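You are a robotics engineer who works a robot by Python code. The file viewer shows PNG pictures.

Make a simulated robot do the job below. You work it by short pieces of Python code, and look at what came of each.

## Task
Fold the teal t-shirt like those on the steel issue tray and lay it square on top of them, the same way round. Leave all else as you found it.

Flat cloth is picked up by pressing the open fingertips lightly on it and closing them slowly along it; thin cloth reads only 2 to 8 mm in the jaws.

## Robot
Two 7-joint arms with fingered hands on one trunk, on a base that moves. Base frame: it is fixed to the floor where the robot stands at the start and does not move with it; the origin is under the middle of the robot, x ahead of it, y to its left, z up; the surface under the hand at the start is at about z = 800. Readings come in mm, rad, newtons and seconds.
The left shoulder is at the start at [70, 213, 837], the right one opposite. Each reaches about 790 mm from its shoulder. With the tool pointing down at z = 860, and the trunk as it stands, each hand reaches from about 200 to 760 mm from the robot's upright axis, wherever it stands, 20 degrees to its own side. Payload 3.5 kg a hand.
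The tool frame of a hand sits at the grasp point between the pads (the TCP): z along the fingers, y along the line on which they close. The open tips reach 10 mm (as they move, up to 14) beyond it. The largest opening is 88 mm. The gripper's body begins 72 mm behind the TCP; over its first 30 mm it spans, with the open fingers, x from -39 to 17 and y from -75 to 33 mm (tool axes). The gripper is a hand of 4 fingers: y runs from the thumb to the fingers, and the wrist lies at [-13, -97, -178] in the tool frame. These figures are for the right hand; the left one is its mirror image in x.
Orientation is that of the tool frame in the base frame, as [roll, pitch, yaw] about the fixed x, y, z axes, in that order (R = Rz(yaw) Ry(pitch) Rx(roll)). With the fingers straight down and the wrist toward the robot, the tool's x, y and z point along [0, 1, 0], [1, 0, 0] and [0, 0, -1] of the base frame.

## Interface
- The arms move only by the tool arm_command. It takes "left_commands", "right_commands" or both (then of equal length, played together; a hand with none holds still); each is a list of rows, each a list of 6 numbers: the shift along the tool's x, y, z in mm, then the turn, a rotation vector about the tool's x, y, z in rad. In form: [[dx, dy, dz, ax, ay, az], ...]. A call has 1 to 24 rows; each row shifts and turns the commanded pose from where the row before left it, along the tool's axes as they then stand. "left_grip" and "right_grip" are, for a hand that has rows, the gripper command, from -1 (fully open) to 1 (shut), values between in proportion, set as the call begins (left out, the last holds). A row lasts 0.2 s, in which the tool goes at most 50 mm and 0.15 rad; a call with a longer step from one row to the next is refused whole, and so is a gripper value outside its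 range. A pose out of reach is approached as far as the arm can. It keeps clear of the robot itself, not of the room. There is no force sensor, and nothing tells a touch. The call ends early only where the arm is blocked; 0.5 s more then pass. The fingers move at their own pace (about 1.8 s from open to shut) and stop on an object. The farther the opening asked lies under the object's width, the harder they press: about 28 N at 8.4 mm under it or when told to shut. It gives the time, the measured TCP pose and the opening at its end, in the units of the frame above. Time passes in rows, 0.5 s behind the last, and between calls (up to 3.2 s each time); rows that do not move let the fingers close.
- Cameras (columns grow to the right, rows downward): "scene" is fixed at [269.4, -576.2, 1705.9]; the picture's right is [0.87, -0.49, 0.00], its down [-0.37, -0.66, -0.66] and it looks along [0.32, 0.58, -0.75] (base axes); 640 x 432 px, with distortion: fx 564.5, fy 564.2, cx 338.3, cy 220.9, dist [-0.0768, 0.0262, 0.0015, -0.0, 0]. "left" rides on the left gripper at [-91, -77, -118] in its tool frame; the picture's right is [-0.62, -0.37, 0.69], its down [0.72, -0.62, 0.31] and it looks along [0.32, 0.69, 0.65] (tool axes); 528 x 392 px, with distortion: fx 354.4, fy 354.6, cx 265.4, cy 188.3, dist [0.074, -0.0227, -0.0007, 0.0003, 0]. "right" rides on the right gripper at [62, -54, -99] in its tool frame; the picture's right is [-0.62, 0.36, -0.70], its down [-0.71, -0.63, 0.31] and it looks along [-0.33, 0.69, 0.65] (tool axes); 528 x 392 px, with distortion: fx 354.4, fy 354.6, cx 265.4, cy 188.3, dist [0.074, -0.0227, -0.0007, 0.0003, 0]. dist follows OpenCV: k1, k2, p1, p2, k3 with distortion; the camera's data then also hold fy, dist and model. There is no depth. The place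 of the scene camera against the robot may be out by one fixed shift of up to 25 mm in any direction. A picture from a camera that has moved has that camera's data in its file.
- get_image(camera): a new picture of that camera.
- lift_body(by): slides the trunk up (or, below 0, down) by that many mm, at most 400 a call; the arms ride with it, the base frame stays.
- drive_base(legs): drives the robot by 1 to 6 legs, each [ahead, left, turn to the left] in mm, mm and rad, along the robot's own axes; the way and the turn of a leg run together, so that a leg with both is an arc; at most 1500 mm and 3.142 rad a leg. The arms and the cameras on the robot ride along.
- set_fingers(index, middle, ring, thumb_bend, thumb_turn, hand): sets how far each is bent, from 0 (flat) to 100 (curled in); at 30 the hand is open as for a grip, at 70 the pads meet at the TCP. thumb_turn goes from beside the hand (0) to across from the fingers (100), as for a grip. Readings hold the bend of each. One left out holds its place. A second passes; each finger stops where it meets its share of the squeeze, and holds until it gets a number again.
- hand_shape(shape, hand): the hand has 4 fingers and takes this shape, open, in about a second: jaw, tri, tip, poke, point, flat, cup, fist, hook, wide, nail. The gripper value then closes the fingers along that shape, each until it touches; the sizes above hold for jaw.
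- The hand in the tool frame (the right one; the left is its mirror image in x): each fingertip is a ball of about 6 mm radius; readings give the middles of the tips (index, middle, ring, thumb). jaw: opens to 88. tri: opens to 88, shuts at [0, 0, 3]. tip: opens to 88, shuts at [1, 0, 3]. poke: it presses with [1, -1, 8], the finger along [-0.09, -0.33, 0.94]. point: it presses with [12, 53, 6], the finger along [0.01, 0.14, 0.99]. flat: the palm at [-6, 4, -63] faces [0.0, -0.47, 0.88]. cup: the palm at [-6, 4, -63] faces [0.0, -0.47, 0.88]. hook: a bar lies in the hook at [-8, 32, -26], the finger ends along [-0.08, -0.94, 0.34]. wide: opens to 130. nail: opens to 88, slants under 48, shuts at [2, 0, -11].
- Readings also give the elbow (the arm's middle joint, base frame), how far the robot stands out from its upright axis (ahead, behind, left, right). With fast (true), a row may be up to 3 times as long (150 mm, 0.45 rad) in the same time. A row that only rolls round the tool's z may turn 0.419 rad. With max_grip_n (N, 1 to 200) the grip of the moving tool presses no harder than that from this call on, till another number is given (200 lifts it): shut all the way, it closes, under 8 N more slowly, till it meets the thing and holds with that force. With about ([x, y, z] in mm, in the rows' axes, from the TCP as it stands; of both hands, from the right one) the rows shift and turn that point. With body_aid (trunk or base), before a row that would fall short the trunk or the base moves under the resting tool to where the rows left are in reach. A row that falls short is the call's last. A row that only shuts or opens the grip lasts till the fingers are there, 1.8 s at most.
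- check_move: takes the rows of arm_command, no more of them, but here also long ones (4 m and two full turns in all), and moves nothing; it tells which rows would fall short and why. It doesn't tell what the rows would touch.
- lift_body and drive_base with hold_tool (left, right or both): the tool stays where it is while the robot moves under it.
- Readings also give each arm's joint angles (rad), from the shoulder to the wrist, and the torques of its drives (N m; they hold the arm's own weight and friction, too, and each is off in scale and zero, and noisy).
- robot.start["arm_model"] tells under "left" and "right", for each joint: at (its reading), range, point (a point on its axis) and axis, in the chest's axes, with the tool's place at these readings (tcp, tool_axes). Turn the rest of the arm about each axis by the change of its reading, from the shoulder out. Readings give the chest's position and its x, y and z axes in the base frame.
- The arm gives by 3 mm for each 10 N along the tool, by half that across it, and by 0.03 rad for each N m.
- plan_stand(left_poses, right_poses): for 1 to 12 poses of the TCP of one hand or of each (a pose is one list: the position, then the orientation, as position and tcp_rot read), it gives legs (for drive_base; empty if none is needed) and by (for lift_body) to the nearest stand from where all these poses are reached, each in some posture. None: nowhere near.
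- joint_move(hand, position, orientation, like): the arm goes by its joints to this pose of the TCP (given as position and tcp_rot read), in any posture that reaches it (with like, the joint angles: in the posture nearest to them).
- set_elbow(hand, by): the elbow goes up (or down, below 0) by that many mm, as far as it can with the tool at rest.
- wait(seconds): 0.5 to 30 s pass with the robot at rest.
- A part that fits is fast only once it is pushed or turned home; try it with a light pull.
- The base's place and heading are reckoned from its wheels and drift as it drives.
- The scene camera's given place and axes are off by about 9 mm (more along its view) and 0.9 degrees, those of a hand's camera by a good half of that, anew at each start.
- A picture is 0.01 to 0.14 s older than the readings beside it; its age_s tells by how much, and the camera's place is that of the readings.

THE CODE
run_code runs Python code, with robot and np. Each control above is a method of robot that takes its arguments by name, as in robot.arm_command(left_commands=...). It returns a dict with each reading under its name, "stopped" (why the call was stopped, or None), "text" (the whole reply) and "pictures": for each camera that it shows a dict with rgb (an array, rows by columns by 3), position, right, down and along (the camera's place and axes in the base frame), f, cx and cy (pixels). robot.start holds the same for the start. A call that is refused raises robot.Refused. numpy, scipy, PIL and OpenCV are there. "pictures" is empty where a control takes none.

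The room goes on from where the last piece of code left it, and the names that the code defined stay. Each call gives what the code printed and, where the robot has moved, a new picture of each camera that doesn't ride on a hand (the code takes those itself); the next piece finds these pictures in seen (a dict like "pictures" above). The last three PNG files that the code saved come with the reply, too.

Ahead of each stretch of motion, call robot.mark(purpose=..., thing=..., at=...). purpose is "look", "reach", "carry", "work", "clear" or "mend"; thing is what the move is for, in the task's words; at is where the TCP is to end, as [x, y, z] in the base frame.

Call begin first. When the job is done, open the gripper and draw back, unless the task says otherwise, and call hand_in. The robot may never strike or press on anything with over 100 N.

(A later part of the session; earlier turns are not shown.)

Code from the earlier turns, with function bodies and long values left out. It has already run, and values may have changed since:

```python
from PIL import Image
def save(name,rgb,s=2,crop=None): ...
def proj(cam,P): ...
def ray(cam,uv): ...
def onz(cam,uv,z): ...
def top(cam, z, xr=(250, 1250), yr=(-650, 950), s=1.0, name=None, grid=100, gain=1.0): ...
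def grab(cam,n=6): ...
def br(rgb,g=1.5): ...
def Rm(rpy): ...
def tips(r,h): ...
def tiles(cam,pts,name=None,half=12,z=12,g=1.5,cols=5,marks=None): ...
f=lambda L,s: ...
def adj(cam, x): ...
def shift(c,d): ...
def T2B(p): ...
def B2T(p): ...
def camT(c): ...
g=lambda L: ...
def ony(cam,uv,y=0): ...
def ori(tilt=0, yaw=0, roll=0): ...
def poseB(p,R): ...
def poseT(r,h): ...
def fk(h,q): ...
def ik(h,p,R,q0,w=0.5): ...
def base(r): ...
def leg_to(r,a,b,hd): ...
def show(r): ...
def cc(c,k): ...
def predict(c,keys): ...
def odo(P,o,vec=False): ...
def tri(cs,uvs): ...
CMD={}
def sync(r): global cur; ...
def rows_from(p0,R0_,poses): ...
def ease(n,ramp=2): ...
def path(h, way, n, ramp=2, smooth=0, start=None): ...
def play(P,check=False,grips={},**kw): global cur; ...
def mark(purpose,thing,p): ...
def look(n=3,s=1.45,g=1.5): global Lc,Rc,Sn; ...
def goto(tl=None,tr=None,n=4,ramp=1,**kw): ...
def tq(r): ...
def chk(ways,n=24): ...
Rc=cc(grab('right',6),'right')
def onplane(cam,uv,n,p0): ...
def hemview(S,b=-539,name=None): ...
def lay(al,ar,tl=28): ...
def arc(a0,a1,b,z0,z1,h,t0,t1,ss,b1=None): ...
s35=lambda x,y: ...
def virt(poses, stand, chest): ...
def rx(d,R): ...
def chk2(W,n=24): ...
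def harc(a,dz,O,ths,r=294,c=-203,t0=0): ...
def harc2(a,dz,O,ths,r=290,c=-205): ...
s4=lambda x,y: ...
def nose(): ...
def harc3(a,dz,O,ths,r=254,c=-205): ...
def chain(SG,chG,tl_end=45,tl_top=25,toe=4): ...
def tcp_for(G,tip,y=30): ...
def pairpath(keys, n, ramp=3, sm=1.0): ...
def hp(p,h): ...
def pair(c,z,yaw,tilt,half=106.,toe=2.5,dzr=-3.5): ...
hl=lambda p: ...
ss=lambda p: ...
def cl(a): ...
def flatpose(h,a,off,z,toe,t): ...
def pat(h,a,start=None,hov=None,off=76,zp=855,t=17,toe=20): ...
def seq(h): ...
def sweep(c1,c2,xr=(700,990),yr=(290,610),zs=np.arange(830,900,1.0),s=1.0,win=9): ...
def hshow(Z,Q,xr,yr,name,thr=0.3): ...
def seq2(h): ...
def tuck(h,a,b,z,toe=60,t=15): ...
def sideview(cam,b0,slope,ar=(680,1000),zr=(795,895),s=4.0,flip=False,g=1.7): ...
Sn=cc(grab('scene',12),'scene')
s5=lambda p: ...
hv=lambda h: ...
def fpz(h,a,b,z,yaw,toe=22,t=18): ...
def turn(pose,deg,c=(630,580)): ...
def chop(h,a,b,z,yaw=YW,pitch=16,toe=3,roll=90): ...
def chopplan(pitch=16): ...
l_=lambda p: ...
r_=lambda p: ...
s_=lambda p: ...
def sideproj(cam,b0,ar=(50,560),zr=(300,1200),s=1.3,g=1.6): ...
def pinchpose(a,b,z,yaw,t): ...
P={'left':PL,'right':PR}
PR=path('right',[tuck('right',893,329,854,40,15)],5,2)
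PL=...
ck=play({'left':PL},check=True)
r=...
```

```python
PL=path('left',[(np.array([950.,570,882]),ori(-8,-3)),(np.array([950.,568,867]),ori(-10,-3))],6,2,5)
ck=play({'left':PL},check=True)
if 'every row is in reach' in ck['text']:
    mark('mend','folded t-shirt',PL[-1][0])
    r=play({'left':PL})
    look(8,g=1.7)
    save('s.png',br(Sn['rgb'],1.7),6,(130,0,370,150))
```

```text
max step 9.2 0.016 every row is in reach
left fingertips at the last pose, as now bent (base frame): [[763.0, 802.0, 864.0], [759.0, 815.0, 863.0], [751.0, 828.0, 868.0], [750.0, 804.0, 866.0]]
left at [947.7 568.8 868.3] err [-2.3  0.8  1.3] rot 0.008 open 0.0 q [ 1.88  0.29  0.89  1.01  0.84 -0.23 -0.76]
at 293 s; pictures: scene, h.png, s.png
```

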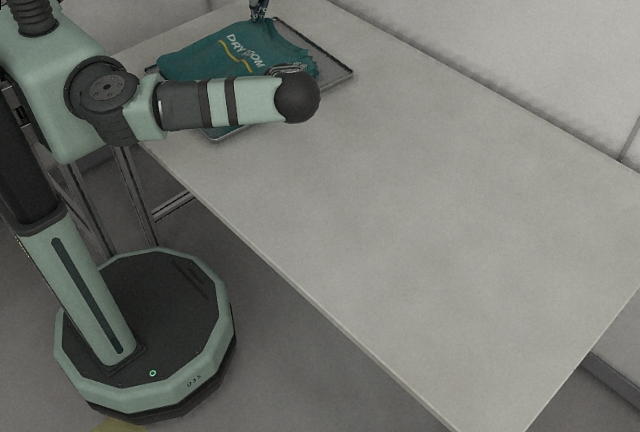

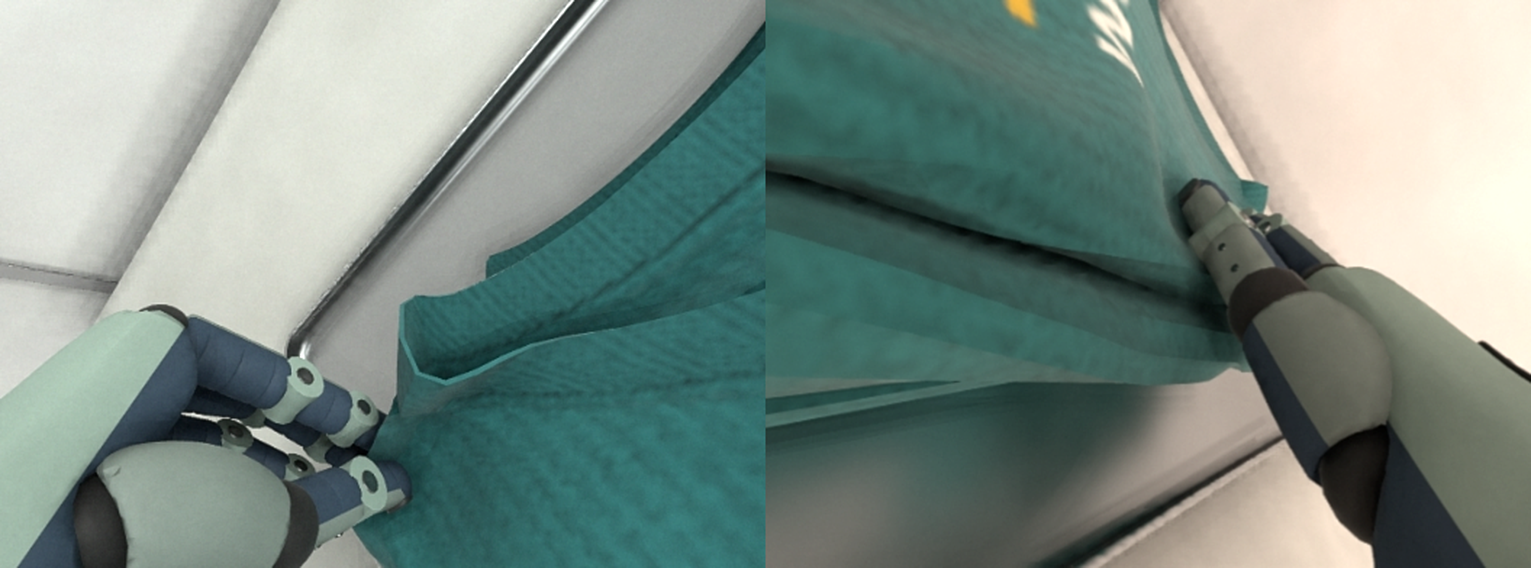

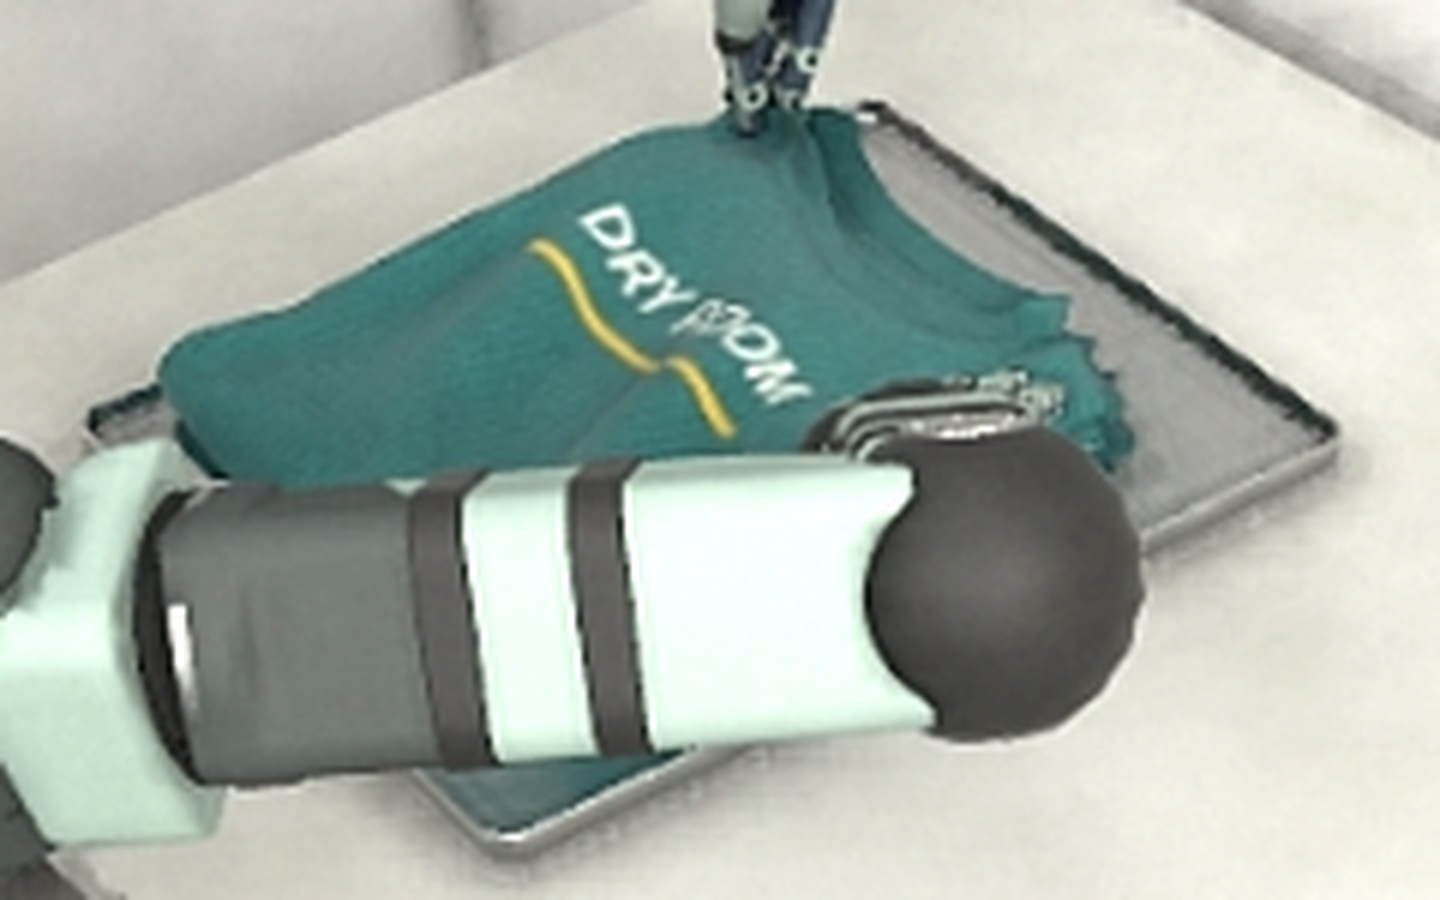

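```python
vl=(np.array([755.,590,1050]),ori(-14,-10)); vr=(np.array([745.,305,1047]),ori(-14,2))
p1=(np.array([949.,563,867]),ori(-10,-3))
PL=path('left',[p1],2,1)+[p1]*2+path('left',[(np.array([956.,564,882]),ori(-10,-3)),(np.array([945.,568,940]),ori(-10,-4)),vl],14,4,22,start=p1)
PR=[CMD['right']]*5+path('right',[tuck('right',893,329,925,38,13),vr],13,3,22)
P={'left':PL,'right':PR}
ck=play(P,check=True)
if 'every row is in reach' in ck['text']:
    mark('clear','folded t-shirt',vl[0])
    r=play(P,grips={'left':0.1})
    look(12,g=1.5)
    A=top(Lc,870,(600,1020),(250,630),2.1,gain=1.7,grid=50); Bv=top(Rc,870,(600,1020),(250,630),2.1,gain=1.6,grid=50)
    Image.fromarray(np.hstack([A,Bv])).save('t.png')
    save('s.png',br(Sn['rgb'],1.7),6,(130,0,370,160))
```

```text
max step 29.6 0.095 every row is in reach
left fingertips at the last pose, as now bent (base frame): [[568.0, 769.0, 1046.0], [565.0, 783.0, 1045.0], [560.0, 796.0, 1050.0], [555.0, 773.0, 1049.0]]
right fingertips at the last pose, as now bent (base frame): [[708.0, 531.0, 1049.0], [720.0, 515.0, 1043.0], [720.0, 496.0, 1048.0], [673.0, 545.0, 1075.0]]
left at [ 753.2  590.4 1051.2] err [-1.8  0.4  1.2] rot 0.007 open 40.0 q [ 2.54  0.7   1.03  1.87  1.23 -0.39 -0.61]
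right at [ 742.1  304.8 1047.5] err [-2.9 -0.2  0.5] rot 0.003 open 80.6 q [ 2.49  0.37  1.16  1.85  1.22 -0.4  -0.15]
at 298 s; pictures: scene, h.png, t.png, s.png
```

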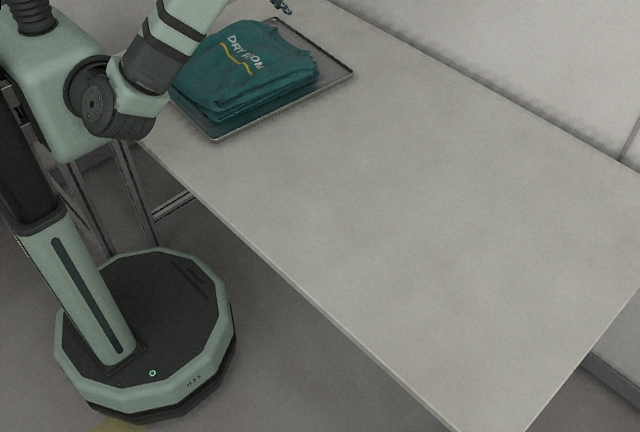

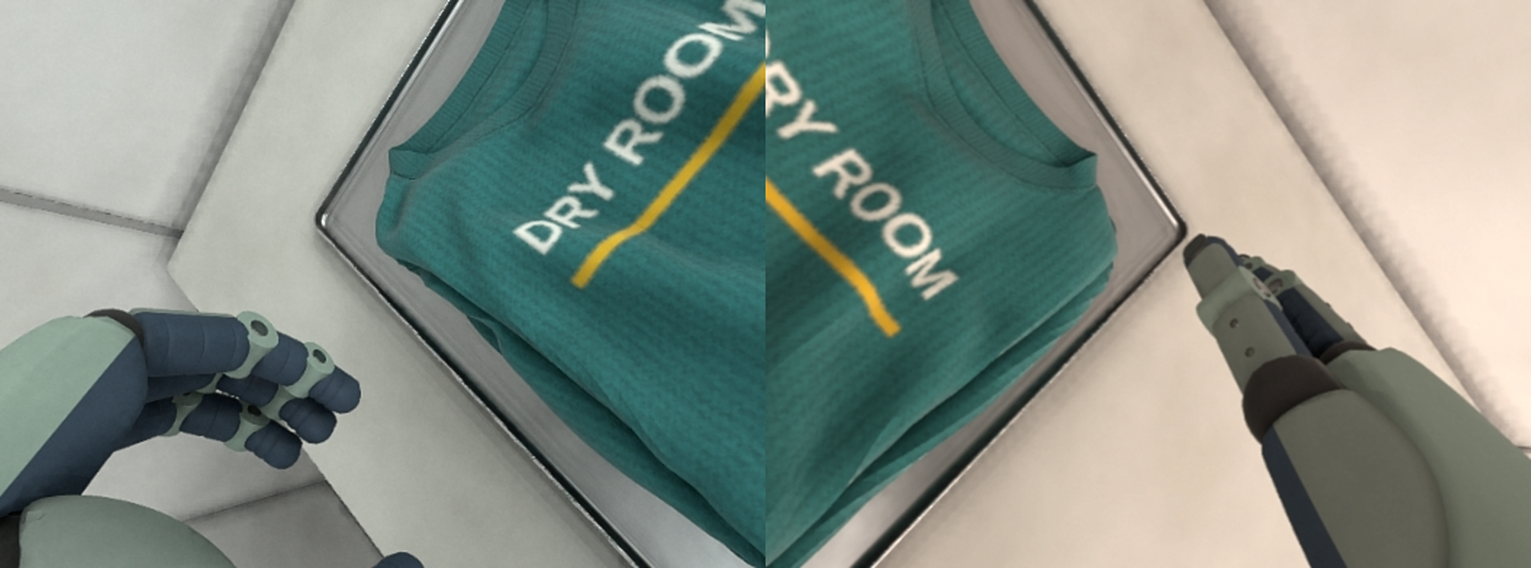

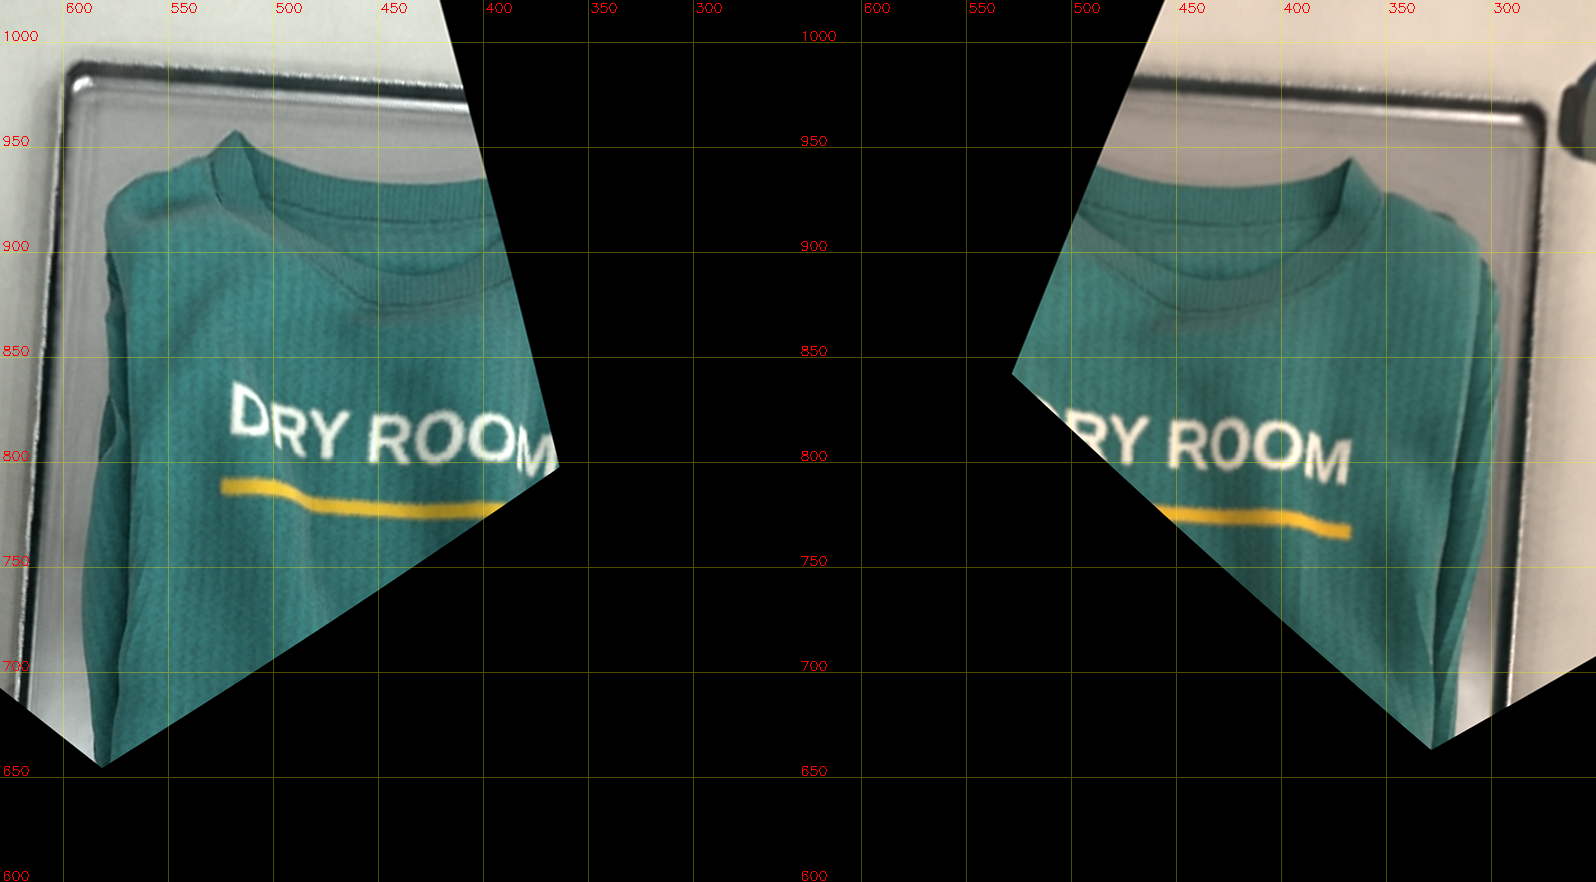

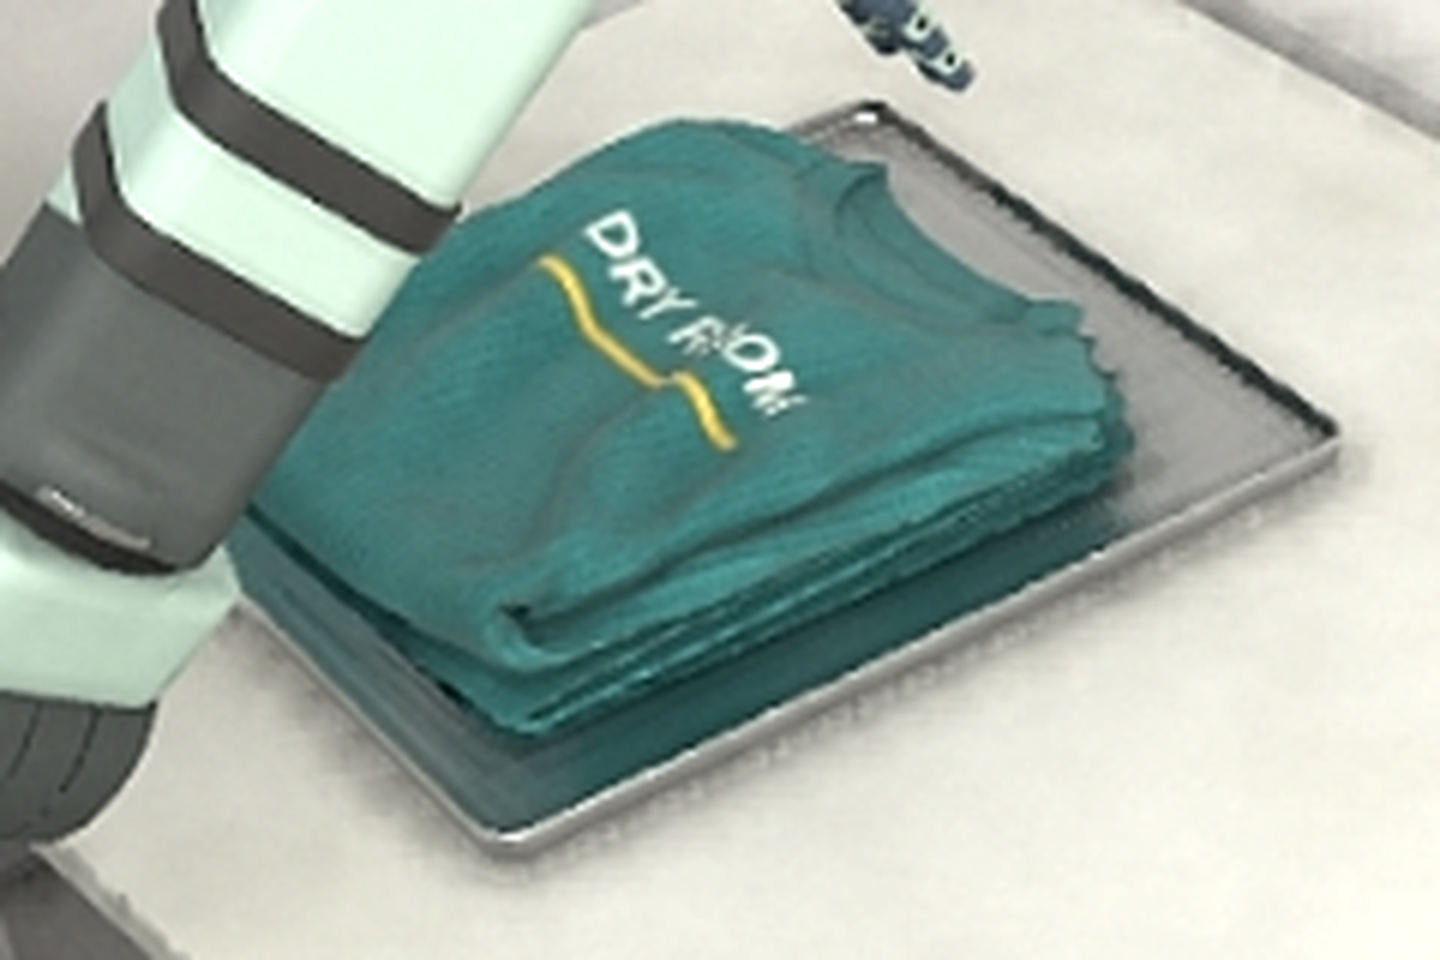

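```python
Z,Q=sweep(Lc,Rc,xr=(700,990),yr=(290,610),zs=np.arange(830,915,1.0),win=7)
hshow(Z,Q,(700,990),(290,610),'z.png',0.35)
s6=lambda p:np.array(p,float)/6+[130,0]-0.42
for nm,cs,uv in [('bar L',[Lc,Sn],[hp([578,286],'left')[0],s6((543,259))]),('D top',[Lc,Sn],[hp([514,231],'left')[0],s6((622,211))]),('bar R',[Rc,Sn],[hp([897,333],'right')[0],s6((730,447))]),('M top',[Rc,Sn],[hp([958,278],'right')[0],s6((802,400))]),('collar R',[Rc,Sn],[hp([1097,153],'right')[0],s6((1084,308))]),('collar L',[Lc,Sn],[hp([389,149],'left')[0],s6((884,163))])]:
    print(nm,*[np.round(x,1) for x in tri(cs,uv)])
```

```text
bar L [790.1 523.1 873.4] [[-3.  -4.2]
 [-1.4  0.6]]
D top [833.6 517.3 882.3] [[-1.1 -1.2]
 [-0.4  0.3]]
bar R [770.2 364.9 865.2] [[ 3.4 -1.1]
 [-0.9  0.3]]
M top [812.1 366.3 868.3] [[ 1.1 -0.4]
 [-0.3  0.2]]
collar R [969.7 364.4 842.6] [[ 1.6 -0.9]
 [-0.5  0.6]]
collar L [982.8 518.1 844. ] [[-1.2 -0.9]
 [-0.4  0.5]]
at 298 s; pictures: z.png
```

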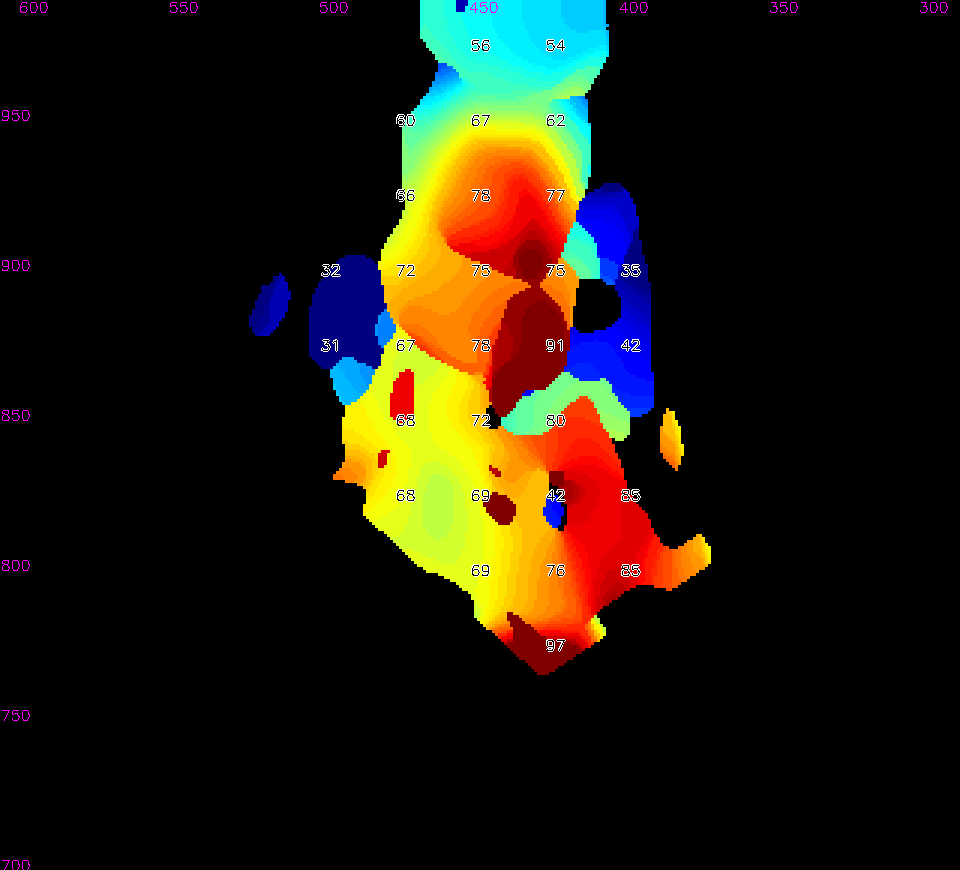

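```python
mark('mend','folded t-shirt',chop('left',905,594,840,pitch=9,toe=0)[0])
r=robot.hand_shape(shape='flat',hand='left'); cur=r
PL=path('left',[chop('left',900,622,915,pitch=14,toe=0,roll=78),chop('left',905,614,846,pitch=9,toe=0),chop('left',905,595,842,pitch=9,toe=0)],20,3,14)
PR=path('right',[tuck('right',905,470,965,30,10),tuck('right',912,533,915,30,17)],20,4,25)
P={'left':PL,'right':PR}
ck=play(P,check=True)
pts=np.array([[ (p+Rr@np.array(v)) for v in ((27,81.4,-19.7),(39,4,-63),(13,-97,-178))] for p,Rr in PL]); print(pts[-8:].round(0).reshape(8,-1))
if 'every row is in reach' in ck['text']:
    r=play(P); show(r)
    look(8,g=1.6)
    A=top(Lc,860,(660,1020),(330,680),2.1,gain=1.6,grid=50); Image.fromarray(A).save('t.png')
    save('s.png',br(Sn['rgb'],1.7),5,(120,0,400,180))
```

```text
max step 28.2 0.104 every row is in reach
left fingertips at the last pose, as now bent (base frame): [[712.0, 818.0, 880.0], [716.0, 814.0, 860.0], [706.0, 812.0, 844.0], [677.0, 811.0, 916.0]]
right fingertips at the last pose, as now bent (base frame): [[711.0, 769.0, 917.0], [731.0, 761.0, 914.0], [737.0, 742.0, 916.0], [667.0, 761.0, 924.0]]
[[ 890.  623.  945.  805.  642.  964.  690.  696. 1054.]
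 [ 894.  623.  935.  807.  639.  950.  688.  694. 1033.]
 [ 897.  623.  923.  810.  636.  936.  686.  691. 1012.]
 [ 900.  621.  907.  812.  631.  916.  684.  688.  984.]
 [ 903.  618.  876.  814.  627.  881.  683.  687.  939.]
 [ 905.  612.  851.  815.  620.  853.  682.  683.  902.]
 [ 905.  601.  843.  816.  608.  845.  682.  671.  893.]
 [ 905.  595.  842.  816.  603.  844.  682.  666.  892.]]
left at [842.  544.9 880. ] err [-1.9  1.7  1.5] rot 0.005 open 80.6 q [ 1.4   1.04  0.94  1.89 -0.68  0.29 -0.22]
right at [834.4 505.5 873.1] err [-1.8 -0.1  1.8] rot 0.002 open 80.6 q [ 1.95 -0.06  1.    1.62  0.63  0.54 -0.38]
t 304.1 stopped None base [286.085 388.482   0.006] chest z 1095.8
left [842.  544.9 880. ] z [ 0.408 -0.91  -0.077] y [ 0.9    0.415 -0.136] open 80.6 q [ 1.4   1.04  0.94  1.89 -0.68  0.29 -0.22] elb [ 519.  843. 1050.]
right [834.4 505.5 873.1] z [ 0.264  0.13  -0.956] y [0.857 0.422 0.294] open 80.6 q [ 1.95 -0.06  1.    1.62  0.63  0.54 -0.38] elb [ 635.  215. 1191.]
at 304 s; pictures: scene, h.png, t.png, s.png
```

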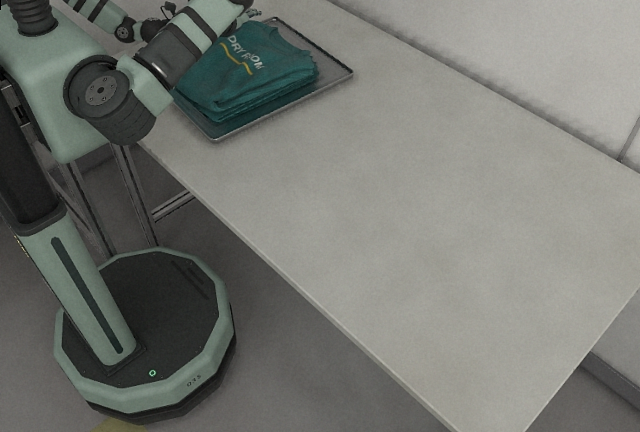

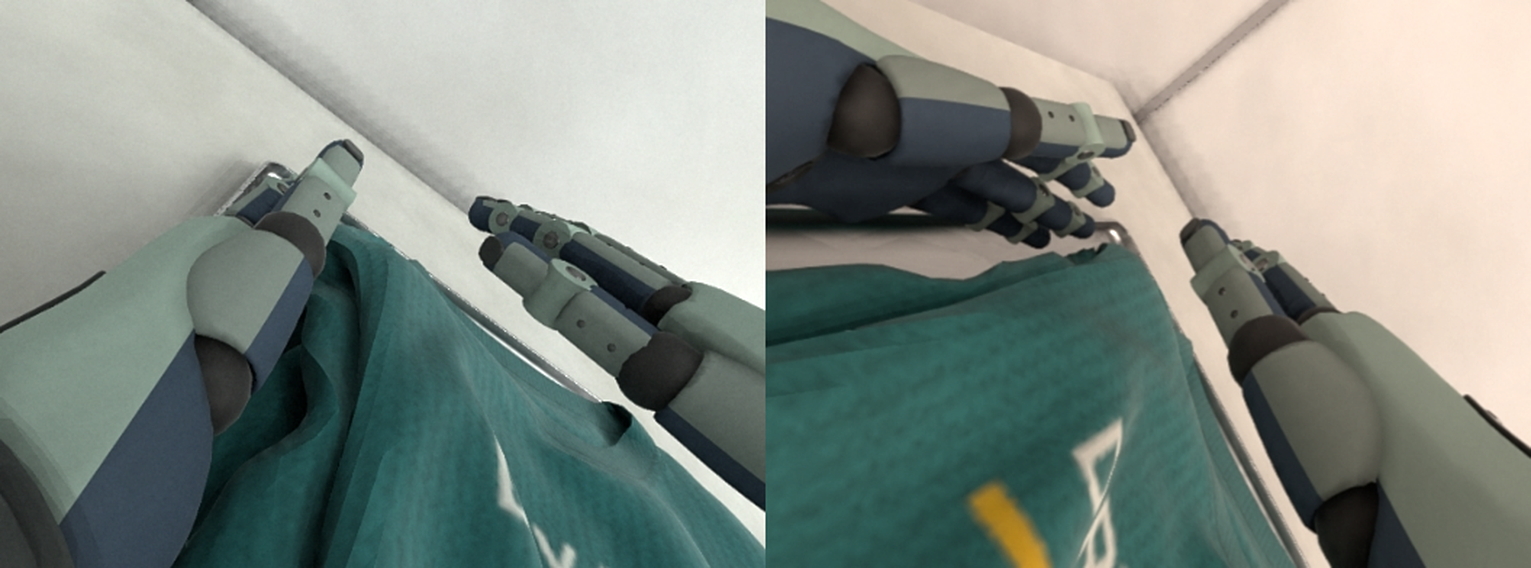

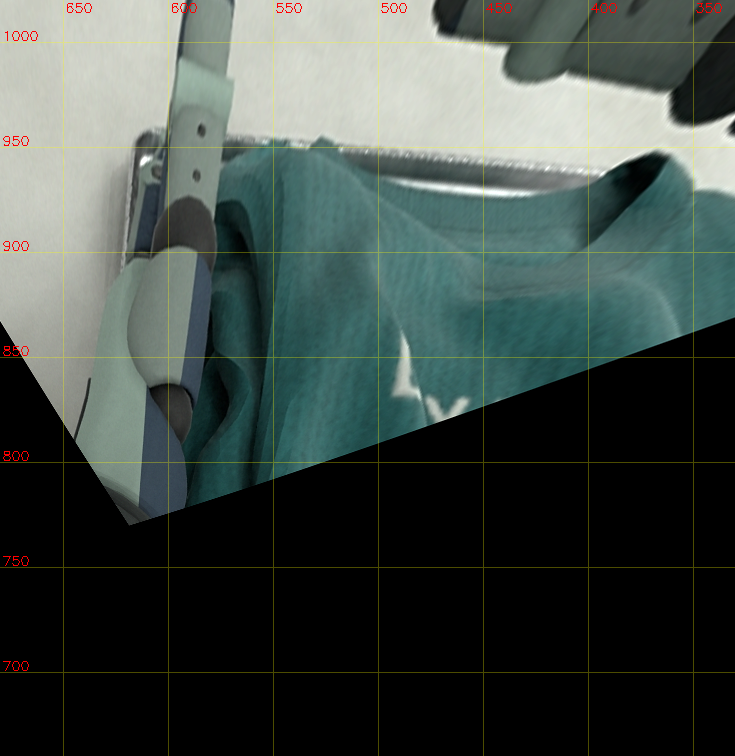

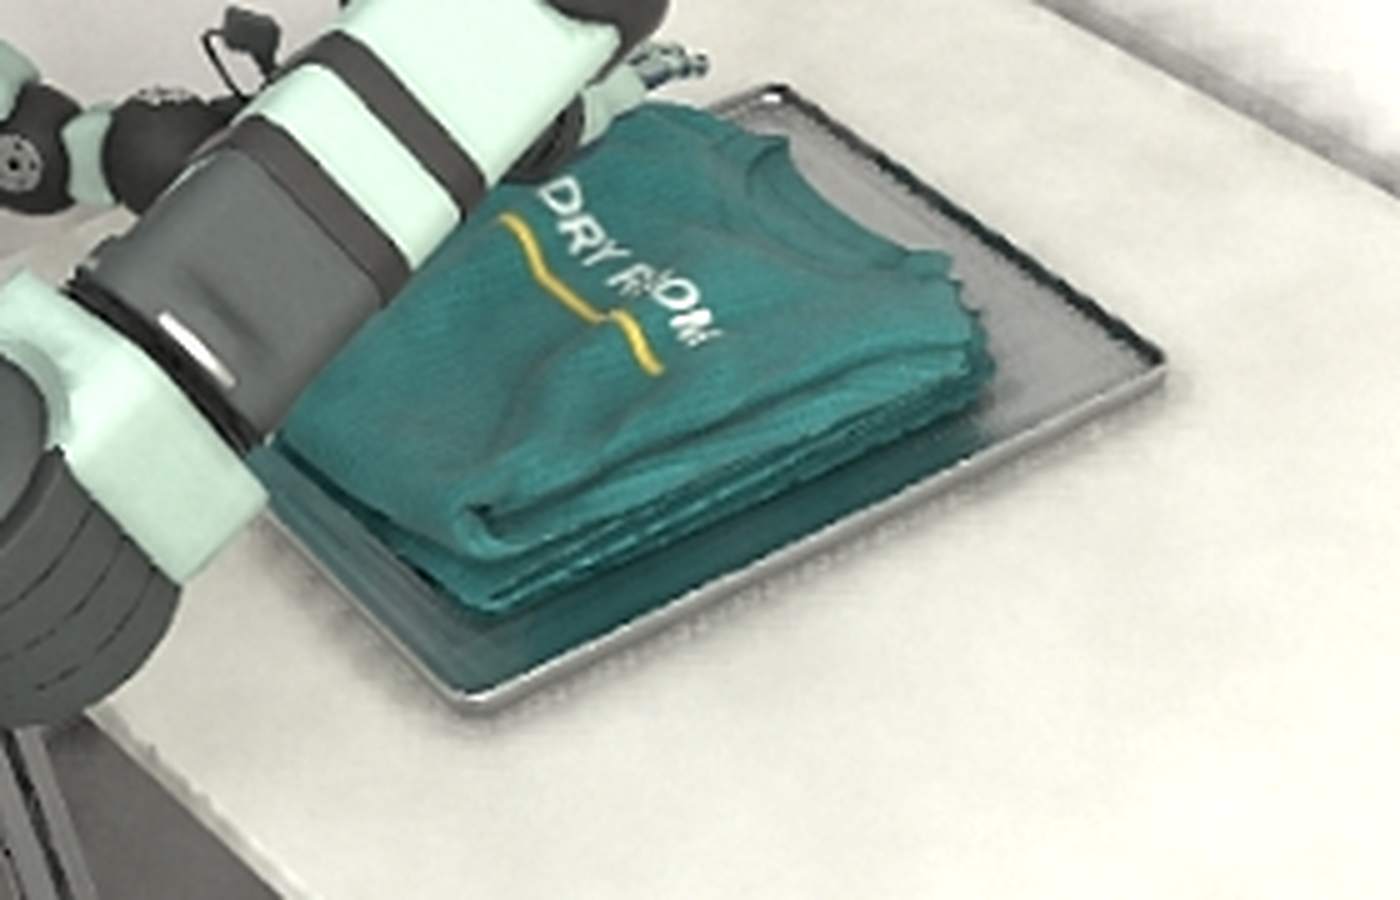

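```python
tp=lambda a,b,z,toe=30,t=17:tuck('right',a,b,z,toe,t)
P1=path('right',[tp(912,533,856)],4,2)
P1+=[P1[-1]]
P2=path('right',[tp(912,533,912),tp(868,536,918),tp(826,540,912),tp(826,540,856)],11,2,12,start=P1[-1]); P2+=[P2[-1]]
P3=path('right',[tp(826,540,912),tp(845,470,925)],6,2,14,start=P2[-1])
PP=P1+P2+P3
ck=play({'right':PP},check=True)
if 'every row is in reach' in ck['text']:
    mark('work','folded t-shirt',P2[-1][0])
    r=play({'right':PP})
    look(8,g=1.6)
    save('s.png',br(Sn['rgb'],1.7),5,(120,0,400,180))
```

```text
max step 31.9 0.0 every row is in reach
right fingertips at the last pose, as now bent (base frame): [[664.0, 690.0, 926.0], [683.0, 682.0, 924.0], [690.0, 663.0, 926.0], [620.0, 682.0, 934.0]]
right at [767.5 442.7 882.8] err [-1.6  0.1  1.5] rot 0.003 open 80.6 q [ 2.04  0.13  1.03  2.05  0.76  0.72 -0.22]
at 309 s; pictures: scene, h.png, s.png
```

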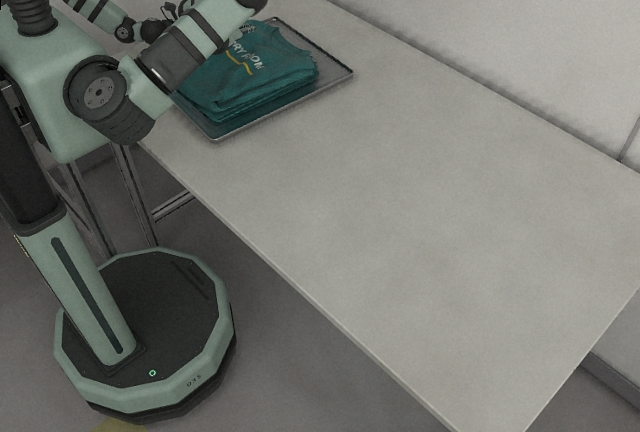

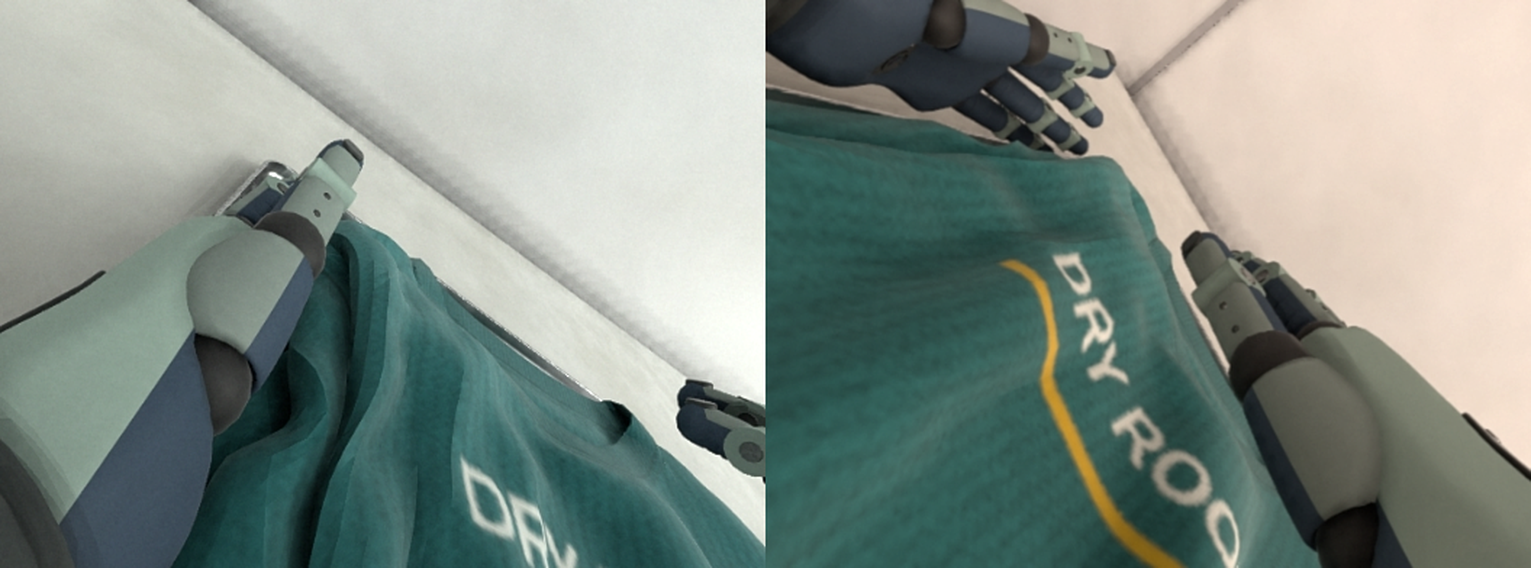

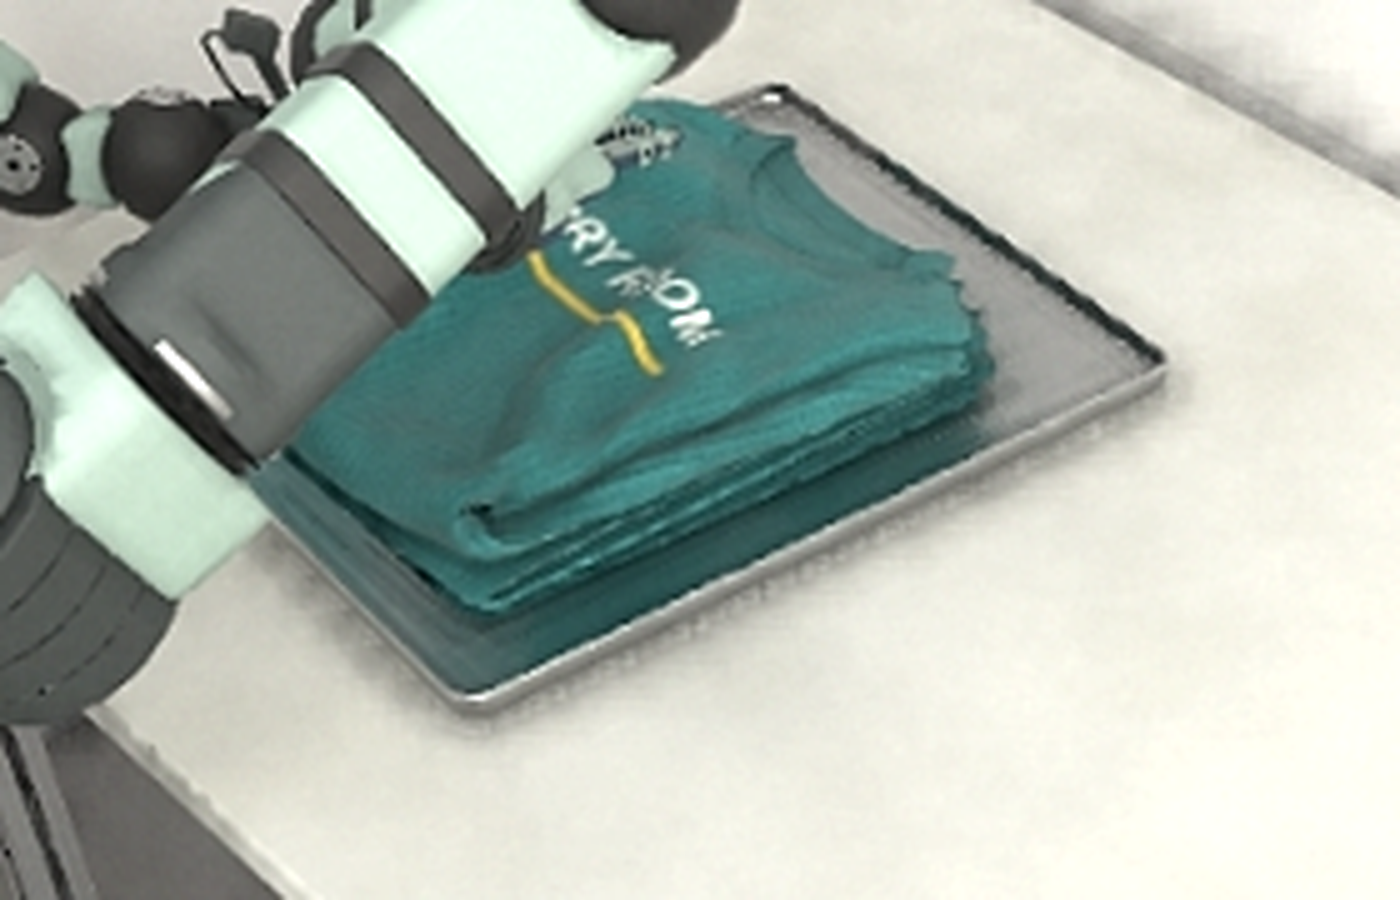

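```python
tq_=lambda a,b,z,toe=20,t=16:tuck('right',a,b,z,toe,t)
P1=path('right',[tq_(880,418,915),tq_(880,418,856)],7,2,14); P1+=[P1[-1]]
P2=path('right',[tq_(880,418,908),tq_(835,412,914),tq_(792,405,908,22),tq_(792,405,856,22)],10,2,12,start=P1[-1]); P2+=[P2[-1]]
P3=path('right',[tq_(792,405,925,22,13)],4,2,start=P2[-1])
PR=P1+P2+P3
PL=path('left',[chop('left',905,616,848,pitch=9,toe=0),chop('left',895,622,915,pitch=12,toe=8,roll=72),tuck('left',800,555,935,30,12)],23,4,18)
P={'left':PL,'right':PR}
ck=play(P,check=True)
pts=np.array([[ (p+Rr@np.array(v)) for v in ((27,81.4,-19.7),(39,4,-63),(-91,-77,-118))] for p,Rr in PL]); print(pts.round(0).reshape(len(PL),-1)[::2])
if 'every row is in reach' in ck['text']:
    mark('work','folded t-shirt',P2[-1][0])
    r=play(P); show(r)
    look(8,g=1.6)
    A=top(Lc,865,(580,1020),(250,630),2.0,gain=1.7,grid=50); Bv=top(Rc,865,(580,1020),(250,630),2.0,gain=1.6,grid=50)
    Image.fromarray(np.hstack([A,Bv])).save('t.png')
    save('s.png',br(Sn['rgb'],1.7),5,(120,0,400,180))
```

```text
max step 27.5 0.096 every row is in reach
left fingertips at the last pose, as now bent (base frame): [[602.0, 736.0, 940.0], [614.0, 752.0, 933.0], [615.0, 771.0, 940.0], [560.0, 724.0, 951.0]]
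right fingertips at the last pose, as now bent (base frame): [[632.0, 615.0, 926.0], [650.0, 605.0, 925.0], [656.0, 586.0, 929.0], [588.0, 615.0, 937.0]]
[[ 905.  599.  843.  816.  606.  845.  741.  622.  989.]
 [ 904.  617.  856.  815.  626.  858.  740.  638. 1002.]
 [ 899.  620.  889.  811.  638.  893.  738.  635. 1039.]
 [ 893.  622.  917.  807.  647.  924.  732.  627. 1067.]
 [ 884.  620.  923.  801.  651.  931.  714.  617. 1064.]
 [ 874.  616.  930.  793.  653.  937.  696.  606. 1059.]
 [ 863.  610.  935.  785.  653.  944.  676.  596. 1052.]
 [ 850.  603.  938.  775.  650.  951.  656.  588. 1042.]
 [ 836.  594.  940.  765.  646.  957.  635.  581. 1030.]
 [ 820.  584.  940.  753.  639.  961.  613.  576. 1016.]
 [ 808.  577.  938.  743.  633.  963.  597.  574. 1005.]
 [ 803.  574.  938.  739.  631.  964.  592.  573. 1001.]]
left at [723.6 594.6 901.7] err [-1.9  1.1  0.3] rot 0.004 open 80.6 q [ 2.2   1.34  0.9   2.36  0.63  0.25 -1.27]
right at [708.9 387.3 889.3] err [-1.6 -0.4  2.3] rot 0.005 open 80.6 q [2.13 0.11 1.09 2.33 1.16 0.7  0.32]
t 314.2 stopped None base [286.112 388.579   0.006] chest z 1095.9
left [723.6 594.6 901.7] z [ 0.175 -0.114 -0.978] y [ 0.815 -0.54   0.209] open 80.6 q [ 2.2   1.34  0.9   2.36  0.63  0.25 -1.27] elb [ 437.  883. 1134.]
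right [708.9 387.3 889.3] z [ 0.218  0.069 -0.974] y [0.924 0.305 0.229] open 80.6 q [2.13 0.11 1.09 2.33 1.16 0.7  0.32] elb [ 616.  168. 1241.]
at 314 s; pictures: scene, h.png, t.png, s.png
```

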